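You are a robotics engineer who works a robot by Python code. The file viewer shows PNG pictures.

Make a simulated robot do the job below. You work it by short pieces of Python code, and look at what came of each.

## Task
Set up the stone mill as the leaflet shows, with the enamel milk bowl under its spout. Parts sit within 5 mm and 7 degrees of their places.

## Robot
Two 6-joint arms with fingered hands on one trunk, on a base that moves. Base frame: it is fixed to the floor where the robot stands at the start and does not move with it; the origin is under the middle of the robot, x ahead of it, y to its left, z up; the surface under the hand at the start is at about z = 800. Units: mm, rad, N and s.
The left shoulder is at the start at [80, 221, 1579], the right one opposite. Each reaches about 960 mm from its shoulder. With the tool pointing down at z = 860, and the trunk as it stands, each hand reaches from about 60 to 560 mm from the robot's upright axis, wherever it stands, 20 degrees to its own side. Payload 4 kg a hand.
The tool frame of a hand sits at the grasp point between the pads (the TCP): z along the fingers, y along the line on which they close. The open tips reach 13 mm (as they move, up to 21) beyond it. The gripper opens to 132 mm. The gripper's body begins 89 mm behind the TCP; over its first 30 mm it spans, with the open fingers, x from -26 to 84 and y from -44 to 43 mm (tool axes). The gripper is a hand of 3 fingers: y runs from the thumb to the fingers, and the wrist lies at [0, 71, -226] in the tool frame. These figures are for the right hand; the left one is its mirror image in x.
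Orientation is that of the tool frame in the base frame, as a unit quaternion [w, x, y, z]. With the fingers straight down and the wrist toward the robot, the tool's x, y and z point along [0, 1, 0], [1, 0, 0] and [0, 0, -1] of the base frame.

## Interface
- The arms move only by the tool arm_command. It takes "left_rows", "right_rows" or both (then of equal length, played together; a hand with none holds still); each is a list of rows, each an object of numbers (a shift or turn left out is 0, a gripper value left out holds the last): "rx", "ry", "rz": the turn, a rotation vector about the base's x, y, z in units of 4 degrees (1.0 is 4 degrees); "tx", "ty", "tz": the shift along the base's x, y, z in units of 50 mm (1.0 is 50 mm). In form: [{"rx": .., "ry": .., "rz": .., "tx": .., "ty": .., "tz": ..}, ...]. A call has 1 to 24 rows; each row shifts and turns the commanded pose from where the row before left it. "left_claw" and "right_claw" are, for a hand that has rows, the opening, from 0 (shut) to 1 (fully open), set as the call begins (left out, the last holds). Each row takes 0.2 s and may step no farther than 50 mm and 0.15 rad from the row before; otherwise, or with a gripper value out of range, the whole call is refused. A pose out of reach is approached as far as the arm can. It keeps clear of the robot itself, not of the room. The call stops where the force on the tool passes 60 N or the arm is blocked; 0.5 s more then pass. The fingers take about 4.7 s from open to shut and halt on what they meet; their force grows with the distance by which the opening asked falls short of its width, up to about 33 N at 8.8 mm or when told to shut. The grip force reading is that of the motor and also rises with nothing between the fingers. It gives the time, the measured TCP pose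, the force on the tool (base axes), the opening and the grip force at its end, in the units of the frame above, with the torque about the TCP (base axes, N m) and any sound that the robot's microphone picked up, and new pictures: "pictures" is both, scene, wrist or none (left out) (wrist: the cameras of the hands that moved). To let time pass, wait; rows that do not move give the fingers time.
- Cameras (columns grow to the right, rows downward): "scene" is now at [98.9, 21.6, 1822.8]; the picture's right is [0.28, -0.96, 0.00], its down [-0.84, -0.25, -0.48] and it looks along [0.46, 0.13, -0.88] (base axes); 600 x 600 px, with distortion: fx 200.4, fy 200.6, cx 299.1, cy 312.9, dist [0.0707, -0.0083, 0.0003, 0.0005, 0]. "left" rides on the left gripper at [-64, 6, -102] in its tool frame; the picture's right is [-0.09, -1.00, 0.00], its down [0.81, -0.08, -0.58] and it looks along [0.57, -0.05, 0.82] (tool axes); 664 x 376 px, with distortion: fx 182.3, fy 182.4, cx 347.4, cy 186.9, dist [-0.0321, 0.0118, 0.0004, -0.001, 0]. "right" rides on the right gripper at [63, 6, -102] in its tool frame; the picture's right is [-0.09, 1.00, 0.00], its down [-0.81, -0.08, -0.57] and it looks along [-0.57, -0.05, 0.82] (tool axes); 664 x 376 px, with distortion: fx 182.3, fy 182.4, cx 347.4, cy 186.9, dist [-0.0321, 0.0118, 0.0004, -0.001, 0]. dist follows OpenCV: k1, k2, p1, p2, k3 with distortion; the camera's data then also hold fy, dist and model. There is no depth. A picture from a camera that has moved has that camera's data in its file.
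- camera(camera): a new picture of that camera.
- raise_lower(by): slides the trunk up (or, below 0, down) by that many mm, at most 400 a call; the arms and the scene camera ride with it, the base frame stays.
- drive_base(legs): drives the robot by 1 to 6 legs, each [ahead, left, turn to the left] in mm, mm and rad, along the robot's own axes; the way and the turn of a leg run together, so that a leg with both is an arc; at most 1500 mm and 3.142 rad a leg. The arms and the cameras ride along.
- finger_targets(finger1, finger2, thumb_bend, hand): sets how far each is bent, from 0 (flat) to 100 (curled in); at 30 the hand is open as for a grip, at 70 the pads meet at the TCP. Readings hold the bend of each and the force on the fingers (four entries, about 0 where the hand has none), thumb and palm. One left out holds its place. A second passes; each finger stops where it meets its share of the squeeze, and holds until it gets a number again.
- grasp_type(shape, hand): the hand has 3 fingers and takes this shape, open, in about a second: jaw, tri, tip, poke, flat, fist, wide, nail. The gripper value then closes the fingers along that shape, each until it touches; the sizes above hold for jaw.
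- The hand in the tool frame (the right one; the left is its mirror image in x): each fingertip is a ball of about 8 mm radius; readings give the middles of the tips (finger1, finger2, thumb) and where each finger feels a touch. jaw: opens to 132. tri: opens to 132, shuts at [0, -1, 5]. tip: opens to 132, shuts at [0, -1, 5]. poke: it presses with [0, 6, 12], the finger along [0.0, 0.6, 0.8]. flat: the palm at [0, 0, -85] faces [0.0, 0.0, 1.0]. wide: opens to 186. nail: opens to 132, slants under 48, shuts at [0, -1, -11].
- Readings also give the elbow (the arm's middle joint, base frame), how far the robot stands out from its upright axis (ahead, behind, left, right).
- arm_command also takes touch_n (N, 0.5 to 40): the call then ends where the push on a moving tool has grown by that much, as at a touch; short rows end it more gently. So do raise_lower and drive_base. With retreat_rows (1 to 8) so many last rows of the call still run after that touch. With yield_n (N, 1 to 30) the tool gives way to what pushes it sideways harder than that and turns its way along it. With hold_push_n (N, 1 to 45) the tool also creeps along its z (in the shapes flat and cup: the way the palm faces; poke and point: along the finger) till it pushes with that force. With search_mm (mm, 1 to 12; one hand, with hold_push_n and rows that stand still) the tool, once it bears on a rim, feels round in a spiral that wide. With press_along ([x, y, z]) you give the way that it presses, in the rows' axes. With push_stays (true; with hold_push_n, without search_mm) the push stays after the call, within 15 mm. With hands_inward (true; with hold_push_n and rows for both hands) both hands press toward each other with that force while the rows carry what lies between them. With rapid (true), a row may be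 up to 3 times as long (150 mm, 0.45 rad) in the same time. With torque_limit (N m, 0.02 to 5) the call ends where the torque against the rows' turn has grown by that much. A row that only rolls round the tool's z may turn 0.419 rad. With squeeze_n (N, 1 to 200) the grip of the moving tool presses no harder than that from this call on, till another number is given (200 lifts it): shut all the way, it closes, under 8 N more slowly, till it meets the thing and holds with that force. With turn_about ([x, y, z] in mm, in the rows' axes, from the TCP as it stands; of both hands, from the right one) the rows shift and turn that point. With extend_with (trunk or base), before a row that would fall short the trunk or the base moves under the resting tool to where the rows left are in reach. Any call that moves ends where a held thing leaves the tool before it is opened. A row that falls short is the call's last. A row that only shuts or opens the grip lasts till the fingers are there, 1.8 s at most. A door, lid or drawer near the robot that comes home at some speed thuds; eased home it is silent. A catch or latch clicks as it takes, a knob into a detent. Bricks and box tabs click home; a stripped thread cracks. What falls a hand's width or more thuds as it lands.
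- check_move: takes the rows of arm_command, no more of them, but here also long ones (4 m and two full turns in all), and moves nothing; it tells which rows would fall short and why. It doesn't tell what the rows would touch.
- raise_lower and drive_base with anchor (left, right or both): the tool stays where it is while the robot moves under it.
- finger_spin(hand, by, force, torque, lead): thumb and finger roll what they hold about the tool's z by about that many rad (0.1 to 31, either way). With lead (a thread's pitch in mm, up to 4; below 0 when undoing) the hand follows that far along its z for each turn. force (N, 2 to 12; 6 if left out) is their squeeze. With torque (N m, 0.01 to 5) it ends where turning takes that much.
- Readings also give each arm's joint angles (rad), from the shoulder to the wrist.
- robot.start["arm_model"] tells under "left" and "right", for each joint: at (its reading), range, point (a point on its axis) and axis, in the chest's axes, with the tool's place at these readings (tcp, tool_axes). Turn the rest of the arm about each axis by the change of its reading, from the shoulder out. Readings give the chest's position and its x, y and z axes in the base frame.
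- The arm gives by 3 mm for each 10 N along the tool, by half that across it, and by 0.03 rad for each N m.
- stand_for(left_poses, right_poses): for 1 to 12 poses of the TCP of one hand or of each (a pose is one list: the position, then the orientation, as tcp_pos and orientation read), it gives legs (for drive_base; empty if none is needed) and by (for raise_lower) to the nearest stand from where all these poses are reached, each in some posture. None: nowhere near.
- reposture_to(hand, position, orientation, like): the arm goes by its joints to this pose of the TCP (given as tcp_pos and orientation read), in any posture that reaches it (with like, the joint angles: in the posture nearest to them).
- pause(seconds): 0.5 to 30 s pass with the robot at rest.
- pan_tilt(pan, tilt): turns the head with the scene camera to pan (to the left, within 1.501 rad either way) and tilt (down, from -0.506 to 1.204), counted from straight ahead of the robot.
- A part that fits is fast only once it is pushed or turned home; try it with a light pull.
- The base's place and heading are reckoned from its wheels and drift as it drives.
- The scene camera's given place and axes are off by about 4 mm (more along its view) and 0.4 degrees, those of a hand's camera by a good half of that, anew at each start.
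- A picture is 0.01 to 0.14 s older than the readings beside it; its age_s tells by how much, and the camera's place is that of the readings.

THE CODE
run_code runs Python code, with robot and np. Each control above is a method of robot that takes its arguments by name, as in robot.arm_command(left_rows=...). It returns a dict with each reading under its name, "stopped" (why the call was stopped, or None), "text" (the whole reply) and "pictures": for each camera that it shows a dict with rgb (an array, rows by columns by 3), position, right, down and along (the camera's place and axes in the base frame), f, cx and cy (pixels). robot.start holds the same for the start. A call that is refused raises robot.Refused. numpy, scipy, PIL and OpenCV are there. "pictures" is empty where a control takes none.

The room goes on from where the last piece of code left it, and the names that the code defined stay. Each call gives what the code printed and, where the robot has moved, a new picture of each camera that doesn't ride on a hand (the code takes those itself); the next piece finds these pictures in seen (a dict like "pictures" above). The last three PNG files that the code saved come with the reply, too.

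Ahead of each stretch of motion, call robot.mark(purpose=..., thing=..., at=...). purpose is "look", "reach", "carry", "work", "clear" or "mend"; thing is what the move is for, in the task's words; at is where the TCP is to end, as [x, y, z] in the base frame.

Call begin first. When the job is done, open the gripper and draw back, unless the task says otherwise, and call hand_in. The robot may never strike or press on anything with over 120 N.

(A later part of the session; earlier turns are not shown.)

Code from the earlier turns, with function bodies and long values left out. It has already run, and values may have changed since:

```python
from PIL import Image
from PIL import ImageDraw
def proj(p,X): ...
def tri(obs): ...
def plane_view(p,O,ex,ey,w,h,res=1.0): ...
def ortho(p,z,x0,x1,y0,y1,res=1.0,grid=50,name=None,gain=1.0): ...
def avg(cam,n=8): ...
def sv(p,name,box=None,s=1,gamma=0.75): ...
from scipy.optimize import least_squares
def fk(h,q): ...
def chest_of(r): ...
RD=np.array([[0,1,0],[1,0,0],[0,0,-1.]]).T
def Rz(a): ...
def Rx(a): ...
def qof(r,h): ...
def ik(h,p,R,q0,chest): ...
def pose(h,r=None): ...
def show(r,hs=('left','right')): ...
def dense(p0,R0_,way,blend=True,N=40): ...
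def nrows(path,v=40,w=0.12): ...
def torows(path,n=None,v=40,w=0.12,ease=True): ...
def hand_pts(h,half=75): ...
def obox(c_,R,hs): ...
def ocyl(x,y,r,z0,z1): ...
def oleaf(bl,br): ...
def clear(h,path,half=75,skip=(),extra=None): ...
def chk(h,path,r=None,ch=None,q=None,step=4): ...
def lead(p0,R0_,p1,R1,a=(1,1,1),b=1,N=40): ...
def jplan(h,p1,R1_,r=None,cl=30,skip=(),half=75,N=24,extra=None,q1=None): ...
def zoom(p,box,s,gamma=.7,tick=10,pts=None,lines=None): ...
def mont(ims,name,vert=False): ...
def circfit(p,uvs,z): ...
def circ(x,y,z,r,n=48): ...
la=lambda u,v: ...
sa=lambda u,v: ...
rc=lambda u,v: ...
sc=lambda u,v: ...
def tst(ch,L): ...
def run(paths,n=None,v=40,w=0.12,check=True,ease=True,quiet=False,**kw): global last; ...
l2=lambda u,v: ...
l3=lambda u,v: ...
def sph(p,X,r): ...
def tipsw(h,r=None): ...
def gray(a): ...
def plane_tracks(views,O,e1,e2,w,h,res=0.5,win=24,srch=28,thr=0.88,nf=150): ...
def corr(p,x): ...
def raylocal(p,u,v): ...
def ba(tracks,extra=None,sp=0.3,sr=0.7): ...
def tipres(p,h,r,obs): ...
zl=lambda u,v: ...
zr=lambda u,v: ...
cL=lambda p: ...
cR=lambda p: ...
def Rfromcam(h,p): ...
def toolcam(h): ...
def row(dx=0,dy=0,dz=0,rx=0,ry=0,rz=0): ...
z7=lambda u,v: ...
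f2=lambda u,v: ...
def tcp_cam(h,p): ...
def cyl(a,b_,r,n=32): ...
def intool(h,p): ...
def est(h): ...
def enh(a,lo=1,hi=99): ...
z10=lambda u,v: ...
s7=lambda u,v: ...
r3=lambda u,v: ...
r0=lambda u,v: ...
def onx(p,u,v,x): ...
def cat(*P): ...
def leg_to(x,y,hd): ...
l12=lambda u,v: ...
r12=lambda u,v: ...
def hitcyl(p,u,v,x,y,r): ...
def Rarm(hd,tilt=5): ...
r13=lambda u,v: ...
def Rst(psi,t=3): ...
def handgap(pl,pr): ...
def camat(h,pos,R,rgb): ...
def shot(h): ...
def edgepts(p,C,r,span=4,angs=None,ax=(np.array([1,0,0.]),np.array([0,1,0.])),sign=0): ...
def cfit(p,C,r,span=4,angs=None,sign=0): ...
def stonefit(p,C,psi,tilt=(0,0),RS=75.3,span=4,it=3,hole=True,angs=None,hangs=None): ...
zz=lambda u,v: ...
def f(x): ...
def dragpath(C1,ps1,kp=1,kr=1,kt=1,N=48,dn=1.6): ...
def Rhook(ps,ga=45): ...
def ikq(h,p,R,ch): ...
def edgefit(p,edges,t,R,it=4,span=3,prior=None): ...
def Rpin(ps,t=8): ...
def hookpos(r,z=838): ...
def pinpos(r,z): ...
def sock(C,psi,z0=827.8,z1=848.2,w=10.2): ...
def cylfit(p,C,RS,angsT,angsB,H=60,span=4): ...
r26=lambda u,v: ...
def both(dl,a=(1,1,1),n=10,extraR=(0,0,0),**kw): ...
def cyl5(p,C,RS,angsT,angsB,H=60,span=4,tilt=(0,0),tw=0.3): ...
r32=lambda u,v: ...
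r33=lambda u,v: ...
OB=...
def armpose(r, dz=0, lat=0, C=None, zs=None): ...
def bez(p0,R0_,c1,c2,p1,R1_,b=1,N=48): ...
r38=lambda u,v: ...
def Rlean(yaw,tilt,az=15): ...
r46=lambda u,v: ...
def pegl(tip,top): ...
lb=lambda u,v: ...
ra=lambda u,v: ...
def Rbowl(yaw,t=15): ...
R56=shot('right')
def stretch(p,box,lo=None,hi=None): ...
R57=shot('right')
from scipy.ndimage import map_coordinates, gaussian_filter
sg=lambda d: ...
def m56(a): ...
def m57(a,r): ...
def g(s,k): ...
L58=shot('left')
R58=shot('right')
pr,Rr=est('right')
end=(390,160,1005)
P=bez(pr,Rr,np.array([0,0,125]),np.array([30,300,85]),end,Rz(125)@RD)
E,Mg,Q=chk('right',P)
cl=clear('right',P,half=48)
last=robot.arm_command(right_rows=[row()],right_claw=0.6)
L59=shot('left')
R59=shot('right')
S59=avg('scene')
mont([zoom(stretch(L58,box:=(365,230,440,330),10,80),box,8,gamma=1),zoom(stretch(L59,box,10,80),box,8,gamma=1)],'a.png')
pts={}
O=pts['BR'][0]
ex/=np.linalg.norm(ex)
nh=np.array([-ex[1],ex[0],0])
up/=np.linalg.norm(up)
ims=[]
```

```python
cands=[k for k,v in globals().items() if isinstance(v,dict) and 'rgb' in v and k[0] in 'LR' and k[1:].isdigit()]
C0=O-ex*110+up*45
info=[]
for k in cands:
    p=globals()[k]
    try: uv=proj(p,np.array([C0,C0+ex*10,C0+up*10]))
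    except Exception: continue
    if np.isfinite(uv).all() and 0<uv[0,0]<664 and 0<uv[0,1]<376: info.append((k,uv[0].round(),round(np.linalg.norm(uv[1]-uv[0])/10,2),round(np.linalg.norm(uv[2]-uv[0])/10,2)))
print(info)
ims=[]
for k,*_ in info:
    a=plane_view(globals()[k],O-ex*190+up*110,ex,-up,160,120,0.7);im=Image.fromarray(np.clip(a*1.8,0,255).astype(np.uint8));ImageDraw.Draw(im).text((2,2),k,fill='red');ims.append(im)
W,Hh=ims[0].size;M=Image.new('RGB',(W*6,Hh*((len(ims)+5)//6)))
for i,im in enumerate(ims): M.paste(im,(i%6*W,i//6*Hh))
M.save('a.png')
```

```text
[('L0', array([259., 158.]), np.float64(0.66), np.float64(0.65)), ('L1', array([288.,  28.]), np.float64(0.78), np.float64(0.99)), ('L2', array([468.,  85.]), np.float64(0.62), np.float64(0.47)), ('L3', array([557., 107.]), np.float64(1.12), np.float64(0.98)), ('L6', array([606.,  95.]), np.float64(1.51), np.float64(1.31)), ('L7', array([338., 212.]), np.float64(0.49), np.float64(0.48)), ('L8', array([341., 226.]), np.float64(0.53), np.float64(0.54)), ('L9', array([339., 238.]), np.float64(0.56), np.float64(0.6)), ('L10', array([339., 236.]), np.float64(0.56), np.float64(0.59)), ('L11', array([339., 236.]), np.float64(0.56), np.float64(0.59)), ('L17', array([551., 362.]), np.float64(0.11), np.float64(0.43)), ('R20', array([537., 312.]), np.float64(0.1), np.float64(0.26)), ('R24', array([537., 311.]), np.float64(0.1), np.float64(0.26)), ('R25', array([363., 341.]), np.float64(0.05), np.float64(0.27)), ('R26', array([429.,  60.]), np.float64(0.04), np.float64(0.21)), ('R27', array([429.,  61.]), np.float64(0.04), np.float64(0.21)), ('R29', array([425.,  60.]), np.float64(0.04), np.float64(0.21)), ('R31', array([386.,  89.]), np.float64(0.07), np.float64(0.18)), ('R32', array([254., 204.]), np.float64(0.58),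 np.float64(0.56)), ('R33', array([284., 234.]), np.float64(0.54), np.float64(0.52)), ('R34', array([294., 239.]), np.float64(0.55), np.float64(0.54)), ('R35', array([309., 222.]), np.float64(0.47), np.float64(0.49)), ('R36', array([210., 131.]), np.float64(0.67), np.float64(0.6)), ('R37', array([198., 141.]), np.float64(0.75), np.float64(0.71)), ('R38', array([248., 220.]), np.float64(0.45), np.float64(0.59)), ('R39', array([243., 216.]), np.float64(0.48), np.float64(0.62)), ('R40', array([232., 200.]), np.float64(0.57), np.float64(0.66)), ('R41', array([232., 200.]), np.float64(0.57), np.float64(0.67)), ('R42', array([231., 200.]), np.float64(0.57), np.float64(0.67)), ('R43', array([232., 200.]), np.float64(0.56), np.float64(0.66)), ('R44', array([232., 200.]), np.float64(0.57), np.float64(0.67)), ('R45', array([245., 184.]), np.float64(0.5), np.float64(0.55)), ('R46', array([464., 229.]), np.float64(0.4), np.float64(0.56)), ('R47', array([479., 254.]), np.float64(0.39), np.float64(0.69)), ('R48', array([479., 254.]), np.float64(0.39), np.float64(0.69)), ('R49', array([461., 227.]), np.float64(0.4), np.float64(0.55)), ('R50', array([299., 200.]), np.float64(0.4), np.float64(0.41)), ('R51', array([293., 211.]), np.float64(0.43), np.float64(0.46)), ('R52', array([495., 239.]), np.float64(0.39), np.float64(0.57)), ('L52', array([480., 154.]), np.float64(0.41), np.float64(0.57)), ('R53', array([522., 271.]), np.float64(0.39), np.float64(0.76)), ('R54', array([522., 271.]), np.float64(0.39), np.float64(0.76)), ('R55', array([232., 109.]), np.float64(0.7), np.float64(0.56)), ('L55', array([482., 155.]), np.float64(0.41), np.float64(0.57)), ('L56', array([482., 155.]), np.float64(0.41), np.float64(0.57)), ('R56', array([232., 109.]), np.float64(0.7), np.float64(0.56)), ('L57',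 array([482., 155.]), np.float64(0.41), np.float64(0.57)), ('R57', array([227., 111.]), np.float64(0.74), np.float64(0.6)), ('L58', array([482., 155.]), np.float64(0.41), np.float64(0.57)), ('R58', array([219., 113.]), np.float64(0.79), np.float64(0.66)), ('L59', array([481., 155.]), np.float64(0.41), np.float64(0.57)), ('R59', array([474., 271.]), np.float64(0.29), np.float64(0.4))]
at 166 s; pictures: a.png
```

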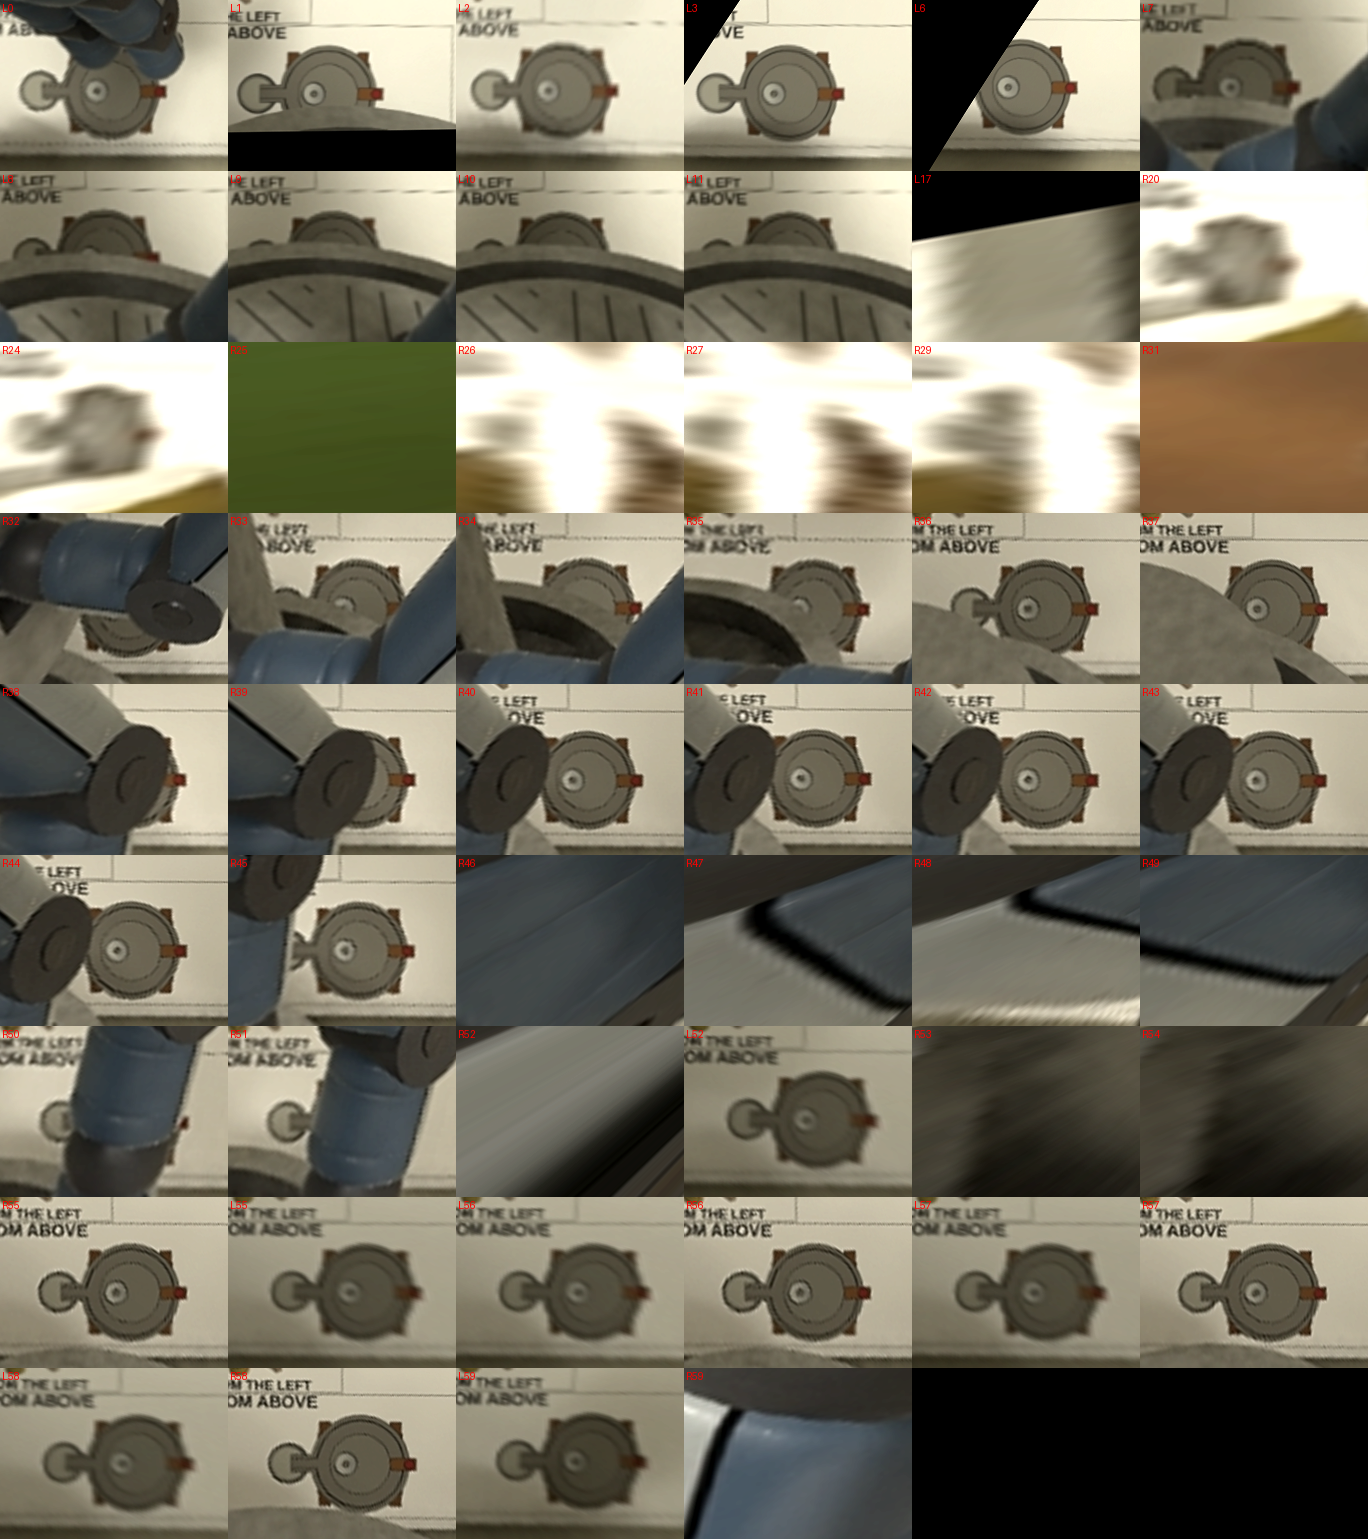

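```python
def darkcirc(G,cx,cy,r,angs,span=9):
    for it in range(2):
        P_=[]
        for a in np.radians(angs):
            rr=np.arange(r-span,r+span,.25);v=map_coordinates(G,[cy+rr*np.sin(a),cx+rr*np.cos(a)],order=1);k=v.argmin()
            P_.append((cx+rr[k]*np.cos(a),cy+rr[k]*np.sin(a)))
        P_=np.array(P_);cx,cy,r=least_squares(lambda a:np.linalg.norm(P_-a[:2],axis=1)-a[2],[cx,cy,r],loss='cauchy',f_scale=1.5).x
    return np.array([cx,cy,r])
ims=[];RECT={}
for k,off in (('L3',-7),('R58',10),('R57',10)):
    a=plane_view(globals()[k],O-ex*(178-off)+up*86,ex,-up,118,82,0.125);RECT[k]=a
    ims.append(Image.fromarray(np.clip(a*(230/np.percentile(a,95)),0,255).astype(np.uint8)))
    d=ImageDraw.Draw(ims[-1])
    for u in range(0,944,50): d.line([(u,0),(u,10)],fill='blue');d.text((u+2,10),str(u),fill='blue')
mont(ims[:2],'a.png',vert=True)
mont([ortho(L59,920,240,500,640,900,0.4,20,gain=2.6),ortho(S59,920,240,500,520,900,0.4,20,gain=2.)],'b.png')
```

```text
at 166 s; pictures: a.png, b.png
```

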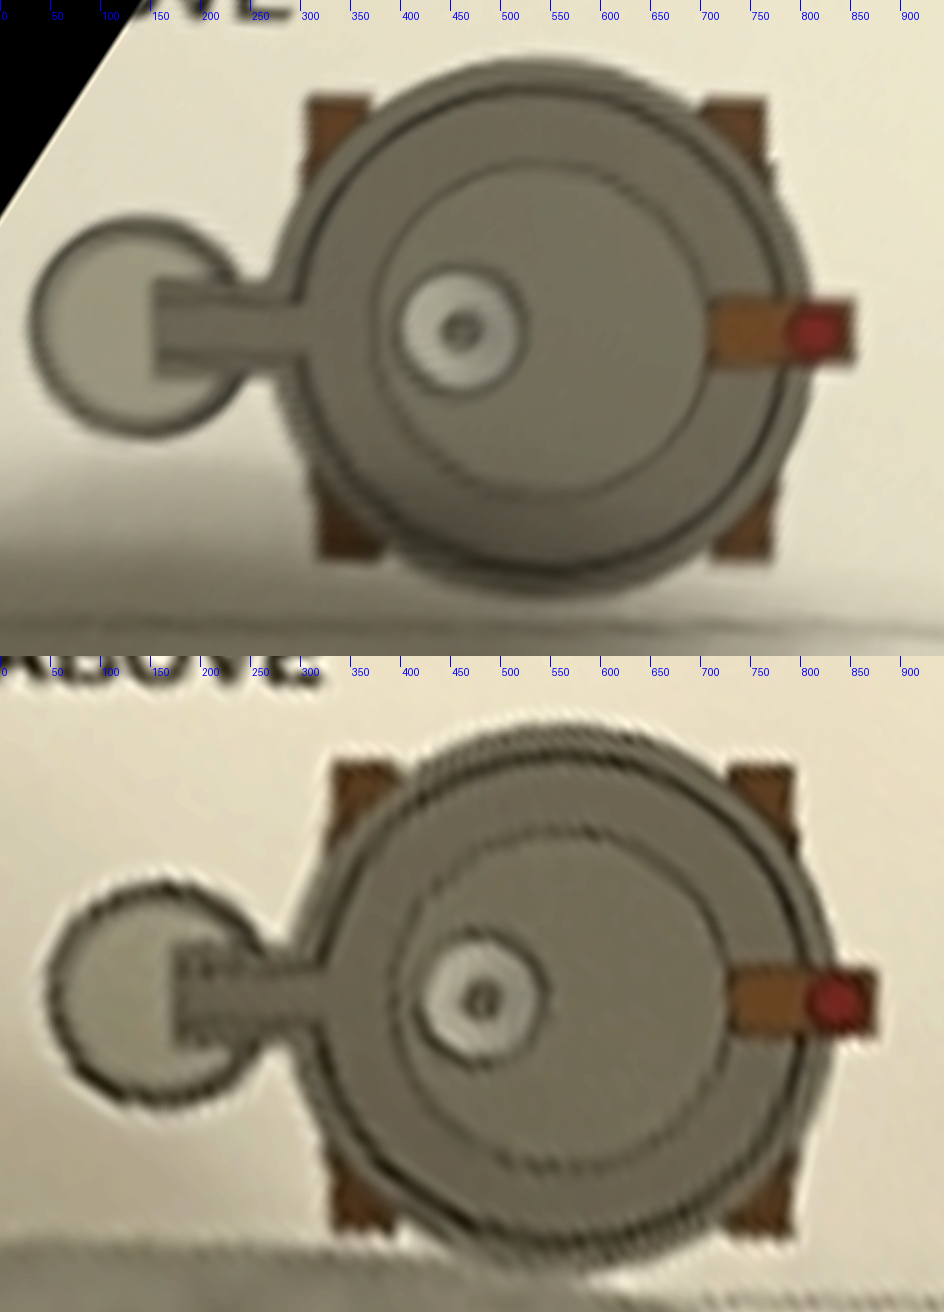

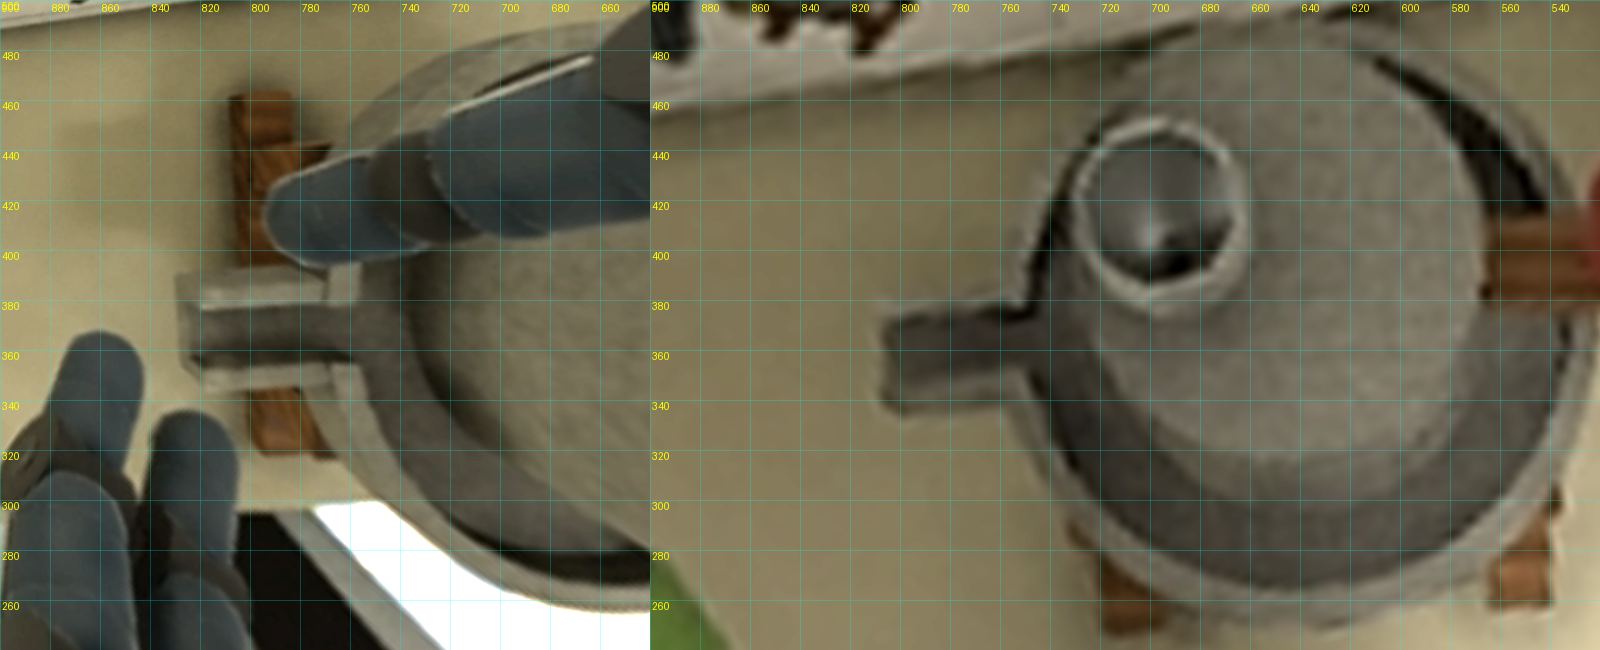

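```python
for k,c0,b0 in (('L3',(541,330),(142,327)),('R58',(561,342),(159,338)),('R57',(561,342),(159,338))):
    G=gaussian_filter(RECT[k].astype(float).mean(2),2)
    a1=np.r_[20:165:3,200:340:3]
    st=darkcirc(G,*c0,168,np.r_[20:340:3],12);ba=darkcirc(G,*c0,242,a1,12);bo=darkcirc(G,*b0,106,np.r_[50:310:3],12)
    sc=st[2]/75
    ho=darkcirc(G,st[0]-80,st[1],66,np.r_[0:360:5],8)
    prof=G[int(bo[1])-35:int(bo[1])+35].mean(0);u0=int(bo[0]);du=np.gradient(prof)[u0-10:u0+40];ue=u0-10+du.argmin()
    # outer edge of bowl and basin
    def outer(c,r,angs):
        o=[]
        for a in np.radians(angs):
            rr=np.arange(r-10,r+12,.25);v=map_coordinates(G,[c[1]+rr*np.sin(a),c[0]+rr*np.cos(a)],order=1);o.append(rr[gaussian_filter(np.gradient(v),3).argmax()])
        return np.median(o)
    print(k,'stone',st,'basin in',ba,ba[2]/sc,'bowl',bo,'scale',sc)
    print('   dist',np.linalg.norm(bo[:2]-st[:2])/sc,np.linalg.norm(bo[:2]-ba[:2])/sc,'bowl r dark',bo[2]/sc,'outer',outer(bo,bo[2]+7,np.r_[90:270:4])/sc,'basin outer',outer(ba,272,np.r_[245:295:2])/sc,outer(ba,272,np.r_[-30:-12:2,12:30:2,150:165:2,195:210:2])/sc,'spout end',(st[0]-ue)/sc,'hopper',(st[0]-ho[0])/sc,ho[2]/sc)
```

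```text
L3 stone [540.345 331.321 168.895] basin in [540.474 329.983 240.831] 106.94440412034257 bowl [137.26  325.852 100.559] scale 2.2519291764864167
   dist 179.01175054358575 179.062063309763 bowl r dark 44.65456625141547 outer 48.87317139192989 basin outer 121.34040575216474 122.28404111254297 spout end 172.89392134823913 hopper 36.01035224367578 28.958958660439226
R58 stone [561.472 343.623 169.424] basin in [562.381 343.11  243.481] 107.78320640980306 bowl [159.507 339.418 103.697] scale 2.258990762027515
   dist 177.95003462041637 178.35011915847312 bowl r dark 45.90407462436073 outer 50.4414991115686 basin outer 122.28912337474853 122.62113004454423 spout end 172.85259677834966 hopper 36.70953368316759 28.97145186385326
R57 stone [549.983 343.276 169.19 ] basin in [550.044 342.886 243.201] 107.8080637850978 bowl [149.299 339.789 102.347] scale 2.2558680070409194
   dist 177.62520313521998 177.65086183998392 bowl r dark 45.3691357000147 outer 50.91024003811672 basin outer 122.01511752500652 122.56922795881671 spout end 172.43154738542017 hopper 37.03182521823863 29.432040538959132
at 166 s; pictures: none, as the robot has not moved
```

```python
print(cfit(S59,[503,420,850],50,3))
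mont([ortho(S59,850,400,660,300,560,0.4,20,gain=2.),ortho(R59,850,400,660,300,560,0.4,20,gain=1.3)],'a.png')
print(robot.start['arm_model']['left'])
```

```text
(array([503.215, 420.396,  49.375]), 15, 4)
{'at': [0.71262, 0.55624, 0.0, 0.93253, -0.48066, -2.00469, -0.80076], 'range': [[-1.8675, 1.8675], [-1.15192, 2.16421], [0.0, 0.0], [0.03491, 2.56563], [-2.86234, 2.86234], [-2.00713, 2.00713], [-3.00197, 3.00197]], 'point': [[74.9, 218.1, 104.3], [75.2, 218.2, 0.7], [120.5, 257.2, -94.6], [250.3, 369.2, -296.9], [330.7, 438.6, -343.4], [506.1, 590.1, -361.7], [461.4, 590.3, -415.5]], 'axis': [[-0.003, -0.0016, 1.0], [0.6538, -0.7567, 0.0007], [0.0, 0.0, 0.0], [0.6538, -0.7567, 0.0007], [-0.7544, -0.6517, 0.0787], [0.5524, -0.695, -0.4602], [0.6389, -0.0016, 0.7693]], 'slides': [False, False, False, False, False, False, False], 'tcp': [436.5, 590.6, -587.6], 'tool_axes': [[-0.0002, 1.0, 0.0022], [1.0, 0.0002, 0.0051], [0.0051, 0.0022, -1.0]]}
at 166 s; pictures: a.png
```

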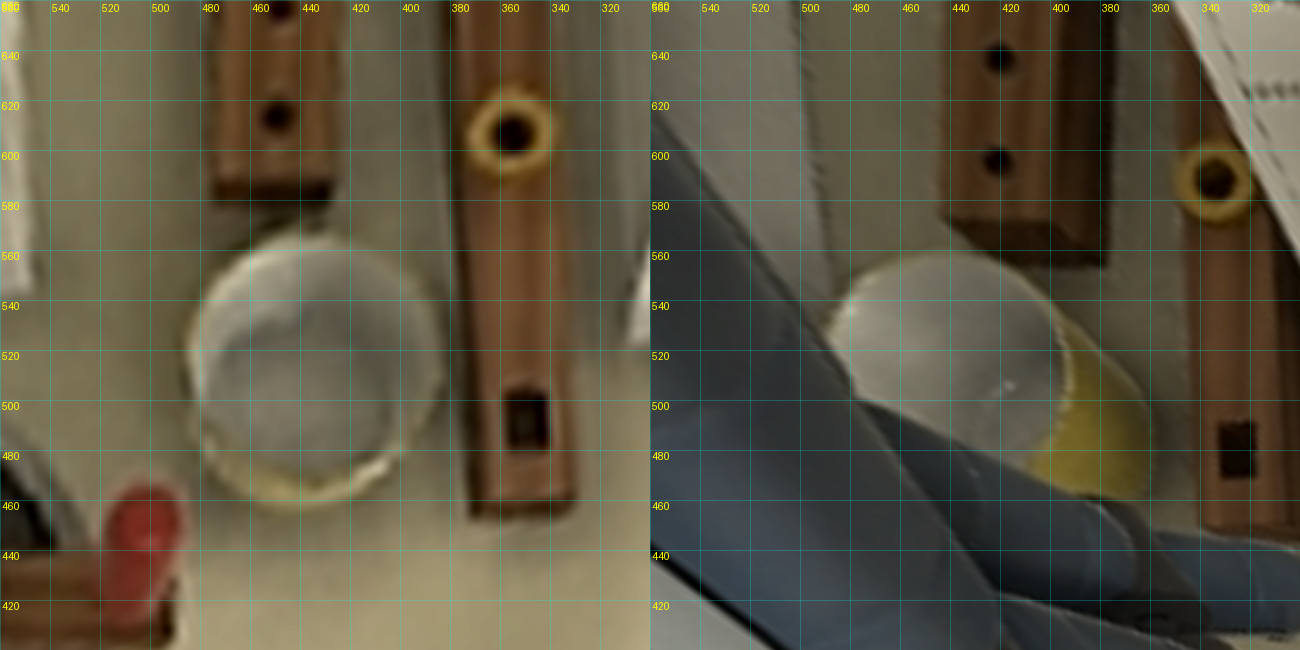

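```python
OB['bowl']=ocyl(512,439,50,800,853)
OB['beam']=obox(615,355,160,21,3,800,823) if False else (lambda X:np.linalg.norm(np.maximum(np.abs(X-[615,354,811.5])-[155,27,11.5],0),axis=1))
OB['spout']=lambda X:np.linalg.norm(np.maximum(np.abs(X-[363,785,903])-[24,35,17],0),axis=1)
def armclear(h,Q,ch=None,rad=48):
    cp,cR=ch or chest_of(last);out={}
    for q in Q:
        pts=[cp+cR@p for p in fk(h,q)[2]]
        X=np.vstack([np.linspace(a,b,10) for a,b in zip(pts[1:-1],pts[2:])])
        for k,f in OB.items():
            out[k]=min(out.get(k,1e9),float(f(X).min()-rad))
    return {k:round(v) for k,v in out.items() if v<90}
pl,Rl=est('left');B=np.array([512,439.])
for yaw in (105,115,125,135):
  for t in (15,10):
    Rb=Rbowl(yaw,t)
    P=bez(pl,Rl,np.array([130,-110,0]),np.array([15,90,110]),(*B,925),Rb)
    P2=dense(P[0][-1],Rb,[((*B,846),Rb)],N=12)
    E,Mg,Q=chk('left',cat(P,P2))
    print(yaw,t,E.max(),Mg,Q[-1].round(2),'\n   ',clear('left',cat(P,P2),half=70),armclear('left',Q),nrows(P,42,.12))
```

```text
105 15 0.0 [0.24 0.26 0.28 0.3  0.33 0.36 0.39 0.44 0.47 0.48 0.5  0.54 0.61 0.66 0.72 0.65] [-0.52  0.42  0.95  0.73 -1.09  2.21] 
    {'leafM': (68, 's1.00', 'pt0'), 'leafT': (67, 's1.00', 'pt2'), 'millbase': (43, 's0.72', 'pt1'), 'stone': (26, 's0.50', 'pt1'), 'table': (29, 's1.00', 'pt0'), 'hopper': (60, 's0.38', 'pt1'), 'bowl': (11, 's0.98', 'pt2'), 'beam': (10, 's1.00', 'pt2')} {'stone': 49, 'peg': 42, 'hopper': 22, 'handle': 75} 13
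105 10 0.0 [0.24 0.27 0.29 0.32 0.35 0.38 0.42 0.46 0.48 0.49 0.51 0.55 0.61 0.65 0.71 0.74] [-0.55  0.37  1.04  0.66 -1.05  2.23] 
    {'leafM': (68, 's1.00', 'pt0'), 'leafT': (67, 's1.00', 'pt2'), 'millbase': (43, 's0.72', 'pt1'), 'stone': (26, 's0.50', 'pt1'), 'table': (30, 's1.00', 'pt0'), 'hopper': (60, 's0.38', 'pt1'), 'bowl': (11, 's0.98', 'pt2'), 'beam': (10, 's1.00', 'pt2')} {'stone': 46, 'peg': 31, 'hopper': 18, 'handle': 68} 13
115 15 0.0 [0.24 0.27 0.3  0.32 0.36 0.39 0.42 0.39 0.37 0.36 0.37 0.39 0.44 0.49 0.54 0.61] [-0.53  0.37  1.03  0.67 -1.    2.39] 
    {'leafM': (65, 's1.00', 'pt7'), 'leafT': (67, 's1.00', 'pt2'), 'millbase': (42, 's0.72', 'pt1'), 'stone': (21, 's0.50', 'pt1'), 'table': (29, 's1.00', 'pt0'), 'hopper': (55, 's0.38', 'pt1'), 'bowl': (11, 's0.98', 'pt2'), 'beam': (10, 's1.00', 'pt2')} {'stone': 43, 'peg': 36, 'hopper': 13, 'handle': 67} 13
115 10 0.0 [0.24 0.27 0.31 0.34 0.38 0.42 0.43 0.4  0.38 0.37 0.37 0.39 0.43 0.47 0.52 0.58] [-0.56  0.33  1.11  0.59 -0.96  2.43] 
    {'leafT': (67, 's1.00', 'pt2'), 'millbase': (41, 's0.72', 'pt1'), 'stone': (21, 's0.50', 'pt1'), 'table': (30, 's1.00', 'pt0'), 'hopper': (55, 's0.38', 'pt1'), 'bowl': (11, 's0.98', 'pt2'), 'beam': (10, 's1.00', 'pt2')} {'stone': 42, 'peg': 26, 'hopper': 14, 'handle': 62} 13
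125 15 0.0 [0.24 0.28 0.31 0.35 0.39 0.4  0.34 0.3  0.26 0.24 0.23 0.23 0.26 0.3  0.35 0.41] [-0.54  0.32  1.11  0.58 -0.91  2.6 ] 
    {'leafM': (58, 's1.00', 'pt7'), 'millbase': (40, 's0.72', 'pt0'), 'stone': (18, 's0.50', 'pt1'), 'table': (29, 's1.00', 'pt0'), 'hopper': (50, 's0.38', 'pt1'), 'bowl': (11, 's0.98', 'pt2'), 'handle': (63, 's0.73', 'pt1'), 'beam': (10, 's1.00', 'pt2')} {'stone': 37, 'peg': 30, 'hopper': 9, 'handle': 61} 13
125 10 0.0 [0.24 0.28 0.32 0.36 0.41 0.41 0.35 0.31 0.27 0.24 0.22 0.22 0.23 0.27 0.31 0.36] [-0.57  0.29  1.16  0.48 -0.88  2.64] 
    {'leafM': (67, 's1.00', 'pt7'), 'millbase': (41, 's0.72', 'pt0'), 'stone': (17, 's0.50', 'pt1'), 'table': (30, 's1.00', 'pt0'), 'peg': (69, 's1.00', 'pt9'), 'hopper': (50, 's0.38', 'pt1'), 'bowl': (11, 's0.98', 'pt2'), 'handle': (63, 's0.77', 'pt4'), 'beam': (10, 's1.00', 'pt2')} {'stone': 39, 'peg': 18, 'hopper': 13, 'handle': 58} 13
135 15 0.0 [0.24 0.29 0.33 0.37 0.41 0.34 0.27 0.21 0.15 0.11 0.07 0.06 0.05 0.09 0.13 0.18] [-0.56  0.27  1.17  0.46 -0.83  2.83] 
    {'leafM': (55, 's1.00', 'pt7'), 'millbase': (39, 's0.70', 'pt0'), 'stone': (15, 's0.50', 'pt1'), 'table': (29, 's1.00', 'pt0'), 'peg': (63, 's0.68', 'pt1'), 'hopper': (46, 's0.37', 'pt1'), 'bowl': (11, 's0.98', 'pt2'), 'handle': (56, 's0.73', 'pt1'), 'beam': (12, 's1.00', 'pt2')} {'millbase': 89, 'stone': 34, 'peg': 22, 'hopper': 6, 'handle': 55} 13
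135 10 0.0 [0.24 0.29 0.34 0.39 0.42 0.34 0.27 0.21 0.15 0.1  0.06 0.04 0.02 0.05 0.08 0.11] [-0.6   0.26  1.2   0.34 -0.81  2.89] 
    {'leafM': (65, 's1.00', 'pt7'), 'millbase': (39, 's0.72', 'pt0'), 'stone': (14, 's0.48', 'pt1'), 'table': (30, 's1.00', 'pt0'), 'peg': (55, 's1.00', 'pt9'), 'hopper': (46, 's0.37', 'pt1'), 'bowl': (11, 's0.98', 'pt2'), 'handle': (57, 's0.73', 'pt1'), 'beam': (12, 's1.00', 'pt2')} {'stone': 37, 'peg': 11, 'hopper': 13, 'handle': 54} 13
at 166 s; pictures: none, as the robot has not moved
```

```python
cp,cR=chest_of(last)
for yaw in (60,75,90,105):
  for t in (0,15,20,25):
    Rb=Rbowl(yaw,t)
    q,e,m=ik('left',[*B,846],Rb,np.array([-0.52,0.42,0.95,0.73,-1.09,2.21]),(cp,cR))
    pts=np.array([cp+cR@p for p in fk('left',q)[2]])
    print(yaw,t,round(e),round(m,2),q.round(2),pts[2:].round().tolist(),OB['hopper'](pts[2:]).round(),armclear('left',[q],rad=0))
print(last['left_elbow'],np.array([cp+cR@p for p in fk('left',qof(last,'left'))[2]]).round())
ptsL=np.array([cp+cR@p for p in fk('left',qof(last,'left'))[2]]);ptsR=np.array([cp+cR@p for p in fk('right',qof(last,'right'))[2]])
def ring(p,c,r):
    d=c-p['position'];d/=np.linalg.norm(d);a=np.cross(d,[1,0,0]);a/=np.linalg.norm(a);b=np.cross(d,a)
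    return [c+r*(a*np.cos(t)+b*np.sin(t)) for t in np.linspace(0,2*np.pi,33)]
mont([zoom(S59,(170,270,280,430),6,lines=[list(ptsL[1:])]+[ring(S59,c_,48) for c_ in ptsL[2:]]),zoom(S59,(370,335,520,495),6,lines=[list(ptsR[1:])]+[ring(S59,c_,48) for c_ in ptsR[2:]])],'a.png')
```

```text
60 0 0 0.62 [-0.56  0.45  0.93  0.71 -1.39  1.49] [[272.0, 680.0, 1174.0], [356.0, 625.0, 1116.0], [547.0, 500.0, 1072.0], [525.0, 461.0, 1018.0]] [149.  81. 228. 242.] {'peg': 84, 'hopper': 81}
60 15 5 0.0 [-0.55  0.79  0.3   0.73 -1.37  1.46] [[353.0, 629.0, 1258.0], [420.0, 586.0, 1174.0], [593.0, 474.0, 1067.0], [559.0, 441.0, 1015.0]] [219. 156. 279. 279.] {}
60 20 20 0.0 [-0.55  0.8   0.3   0.72 -1.41  1.51] [[355.0, 628.0, 1260.0], [422.0, 585.0, 1176.0], [596.0, 472.0, 1070.0], [559.0, 442.0, 1019.0]] [221. 159. 282. 279.] {}
60 25 35 0.0 [-0.55  0.8   0.3   0.72 -1.45  1.56] [[356.0, 628.0, 1262.0], [423.0, 584.0, 1178.0], [598.0, 472.0, 1073.0], [559.0, 442.0, 1023.0]] [222. 161. 284. 278.] {}
75 0 0 0.73 [-0.56  0.38  1.03  0.7  -1.24  1.72] [[254.0, 691.0, 1162.0], [339.0, 635.0, 1107.0], [530.0, 507.0, 1072.0], [519.0, 464.0, 1018.0]] [148.  72. 212. 237.] {'peg': 76, 'hopper': 71}
75 15 0 0.27 [-0.53  0.65  0.57  0.77 -1.32  1.72] [[325.0, 654.0, 1218.0], [401.0, 607.0, 1145.0], [587.0, 492.0, 1064.0], [562.0, 452.0, 1012.0]] [179. 117. 261. 272.] {}
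75 20 6 0.0 [-0.52  0.78  0.3   0.8  -1.28  1.66] [[356.0, 637.0, 1256.0], [424.0, 597.0, 1171.0], [599.0, 490.0, 1062.0], [570.0, 451.0, 1011.0]] [216. 149. 272. 278.] {}
75 25 21 0.0 [-0.52  0.79  0.3   0.81 -1.33  1.7 ] [[358.0, 639.0, 1257.0], [426.0, 598.0, 1172.0], [603.0, 493.0, 1064.0], [572.0, 454.0, 1014.0]] [217. 150. 273. 277.] {}
90 0 0 0.82 [-0.58  0.33  1.12  0.64 -1.09  1.98] [[236.0, 700.0, 1152.0], [322.0, 641.0, 1101.0], [512.0, 510.0, 1072.0], [512.0, 465.0, 1018.0]] [152.  69. 198. 232.] {'peg': 68, 'hopper': 66}
90 15 0 0.49 [-0.52  0.52  0.79  0.77 -1.22  1.96] [[296.0, 675.0, 1189.0], [378.0, 626.0, 1124.0], [570.0, 510.0, 1064.0], [556.0, 465.0, 1012.0]] [154.  88. 238. 259.] {'hopper': 88}
90 20 0 0.3 [-0.5   0.62  0.6   0.82 -1.23  1.93] [[323.0, 664.0, 1212.0], [400.0, 619.0, 1138.0], [589.0, 510.0, 1058.0], [571.0, 465.0, 1008.0]] [172. 106. 251. 268.] {}
90 25 4 0.0 [-0.49  0.77  0.3   0.88 -1.19  1.84] [[358.0, 648.0, 1251.0], [426.0, 611.0, 1165.0], [604.0, 511.0, 1053.0], [581.0, 466.0, 1004.0]] [210. 139. 262. 275.] {}
105 0 0 0.73 [-0.61  0.28  1.18  0.52 -0.95  2.27] [[222.0, 705.0, 1146.0], [307.0, 644.0, 1096.0], [494.0, 507.0, 1072.0], [505.0, 464.0, 1018.0]] [158.  71. 189. 229.] {'stone': 89, 'peg': 58, 'hopper': 66}
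105 15 0 0.65 [-0.52  0.42  0.95  0.73 -1.09  2.21] [[269.0, 691.0, 1169.0], [355.0, 640.0, 1110.0], [550.0, 522.0, 1064.0], [548.0, 475.0, 1012.0]] [146.  71. 214. 245.] {'hopper': 70}
105 20 0 0.53 [-0.49  0.48  0.83  0.8  -1.12  2.19] [[288.0, 686.0, 1181.0], [372.0, 638.0, 1117.0], [568.0, 527.0, 1058.0], [562.0, 479.0, 1008.0]] [149.  77. 224. 252.] {'hopper': 77}
105 25 0 0.38 [-0.47  0.56  0.68  0.87 -1.14  2.15] [[312.0, 679.0, 1198.0], [392.0, 636.0, 1126.0], [586.0, 532.0, 1051.0], [575.0, 483.0, 1002.0]] [159.  89. 235. 259.] {'hopper': 89}
[79.4, 779.3, 1117.4] [[ 107.  788. 1598.]
 [ 107.  788. 1495.]
 [  77.  774. 1119.]
 [ 178.  824. 1147.]
 [ 352.  910. 1274.]
 [ 387.  881. 1221.]]
at 166 s; pictures: a.png
```

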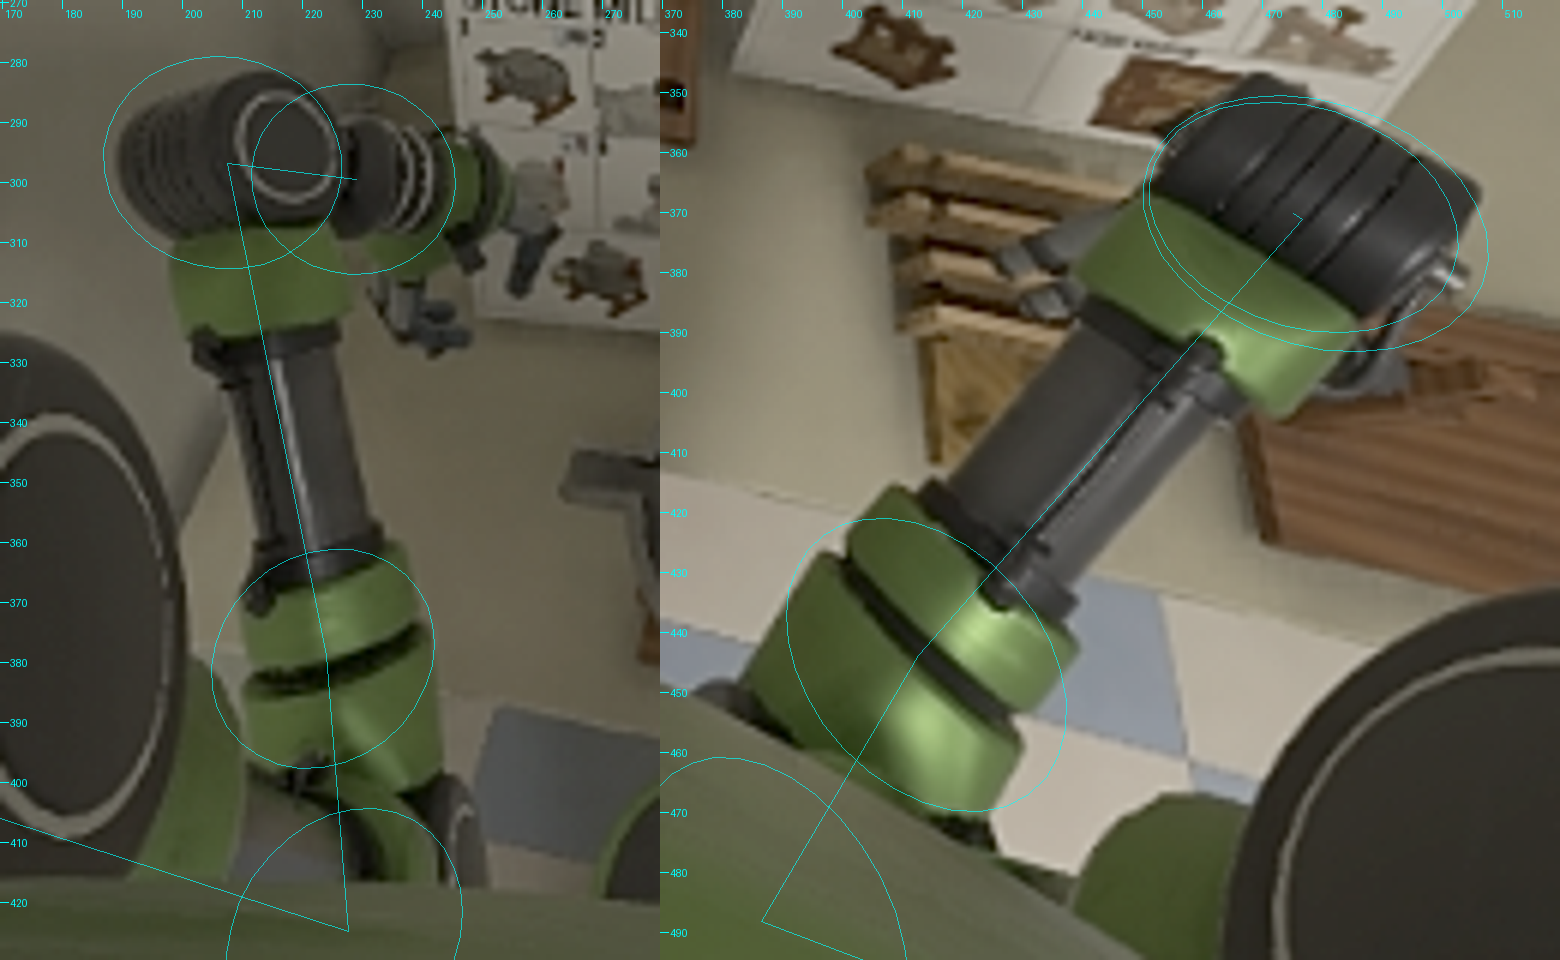

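```python
from scipy.interpolate import CubicSpline, PchipInterpolator
def spl(way,Rfun,N=72):
    W=np.array(way,float);s=np.r_[0,np.cumsum(np.linalg.norm(np.diff(W[:,:3],axis=0),axis=1)**0.75)];f=PchipInterpolator(s,W);X=f(np.linspace(0,s[-1],N+1))
    return [x[:3] for x in X],[Rfun(*x[3:]) for x in X]
Preach=spl([(*pl,140,0),(495,760,1048,122,7),(525,640,1035,105,13),(520,500,990,93,15),(512,439,915,90,15)],Rbowl)
P2=dense(Preach[0][-1],Preach[1][-1],[((*B,846),None)],N=12)
E,Mg,Q=chk('left',cat(Preach,P2));print(E.max(),Mg,clear('left',cat(Preach,P2),half=70),armclear('left',Q,rad=40),nrows(Preach,42,.12))
print([armclear('left',[q],rad=40).get('hopper') for q in Q])
def bowlpts(t=15,dz=5):
    Rb=Rbowl(0,t);return [(Rb.T@np.array([r*np.cos(a),r*np.sin(a),z]),1) for r,z in ((50,dz),(42,dz-51)) for a in np.linspace(0,2*np.pi,16,endpoint=False)]
Pc=spl([(*B,846,90,15),(513,445,905,90,15),(520,530,975,98,15),(520,660,1000,118,15),(480,820,985,148,15),(405,895,935,172,15),(370,888,875,181,15),(362,860,856,183,15)],Rbowl)
E2,Mg2,Q2=chk('left',Pc,q=Q[-1]);print(E2.max(),Mg2,clear('left',Pc,half=56,skip=('bowl',),extra=bowlpts()),armclear('left',Q2,rad=40),nrows(Pc,42,.12))
print([armclear('left',[q],rad=40).get('hopper') for q in Q2]);print(Q2.round(2))
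pr,Rr=pose('right');print(handgap(cat(Preach,P2),([pr,pr],[Rr,Rr])))
```

```text
0.0 [0.24 0.23 0.22 0.21 0.2  0.19 0.18 0.18 0.19 0.2  0.22 0.24 0.28 0.32 0.36 0.41 0.47 0.53 0.61 0.66 0.61 0.49] {'leafM': (56, 's1.00', 'pt0'), 'millbase': (54, 's0.80', 'pt1'), 'stone': (52, 's0.55', 'pt1'), 'table': (29, 's1.00', 'pt0'), 'bowl': (11, 's0.99', 'pt2'), 'beam': (10, 's1.00', 'pt2')} {'stone': 71, 'peg': 59, 'hopper': 48} 14
[None, None, None, None, None, None, None, None, 89, 82, 76, 73, 72, 71, 70, 68, 64, 61, 58, 53, 49, 48]
0.0 [0.49 0.67 0.6  0.52 0.44 0.39 0.36 0.35 0.35 0.35 0.37 0.39 0.42 0.47 0.52 0.53 0.55 0.56 0.51] {'leafM': (54, 's0.51', 'pt37'), 'millbase': (21, 's0.31', 'pt28'), 'stone': (26, 's0.42', 'pt13'), 'table': (-1, 's0.00', 'pt26'), 'hopper': (67, 's0.51', 'pt13'), 'beam': (10, 's0.00', 'pt2'), 'spout': (17, 's0.96', 'pt14')} {'stone': 71, 'peg': 59, 'hopper': 48} 19
[48, 50, 54, 56, 58, 58, 58, 65, 76, None, None, None, None, None, None, None, None, None, None]
[[-0.52  0.52  0.79  0.77 -1.22  1.96]
 [-0.52  0.47  0.97  0.74 -1.32  2.06]
 [-0.51  0.45  1.11  0.73 -1.4   2.13]
 [-0.46  0.4   1.26  0.72 -1.49  2.19]
 [-0.4   0.35  1.41  0.72 -1.57  2.25]
 [-0.33  0.3   1.52  0.72 -1.62  2.29]
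 [-0.25  0.25  1.62  0.72 -1.65  2.34]
 [-0.15  0.2   1.71  0.71 -1.66  2.38]
 [-0.06  0.16  1.77  0.71 -1.66  2.42]
 [ 0.05  0.12  1.82  0.7  -1.65  2.44]
 [ 0.16  0.07  1.88  0.69 -1.64  2.45]
 [ 0.27  0.01  1.92  0.69 -1.62  2.47]
 [ 0.38 -0.03  1.96  0.67 -1.59  2.49]
 [ 0.49 -0.1   1.99  0.66 -1.54  2.49]
 [ 0.6  -0.18  2.    0.65 -1.47  2.48]
 [ 0.67 -0.25  2.    0.64 -1.38  2.47]
 [ 0.7  -0.32  1.97  0.64 -1.26  2.45]
 [ 0.71 -0.37  1.92  0.64 -1.16  2.44]
 [ 0.63 -0.42  1.92  0.62 -1.05  2.49]]
[560. 529. 495. 450. 406. 349. 294. 252. 222. 223. 238.]
at 166 s; pictures: none, as the robot has not moved
```

```python
robot.mark(purpose='reach',thing='enamel milk bowl',at=[512,439,846])
r=run({'left':Preach},n=16,v=42,w=0.12,left_claw=0.95)
L60=shot('left');R60=shot('right');S60=avg('scene')
mont([zoom(L60,(200,40,500,300),4,tick=20,lines=[circ(*B,853,50)])],'a.png')
sv(R60,'b.png',(0,0,664,376),2);sv(S60,'c.png',(230,280,400,400),6)
```

```text
t 170.8 stopped: None | base [26.7, 575.2, -0.02] chest [27.6, 571.8, 1492.5] | sound []
  left [511.1 439.6 915.7] z [-0.26  -0.004 -0.966] y [-0.001  1.    -0.004] F [-0.4, -0.7, 0.4] T [0.01, -0.02, 0.04] w 126.0 gf 0.2 ff [0.1, 0.0, 0.1, 0.1, 0.0, 0.0] tips [[-11.0, 71.1, 5.4], [11.5, 71.2, 4.9], [-0.1, -72.4, 4.4]] q [-0.527  0.438  1.141  0.724 -1.405  2.157]
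  extra {"left joints allow a turn about the tool's z of": [1.222, -0.698], 'stops so far': 1}
at 171 s; pictures: scene, a.png, b.png, c.png
```

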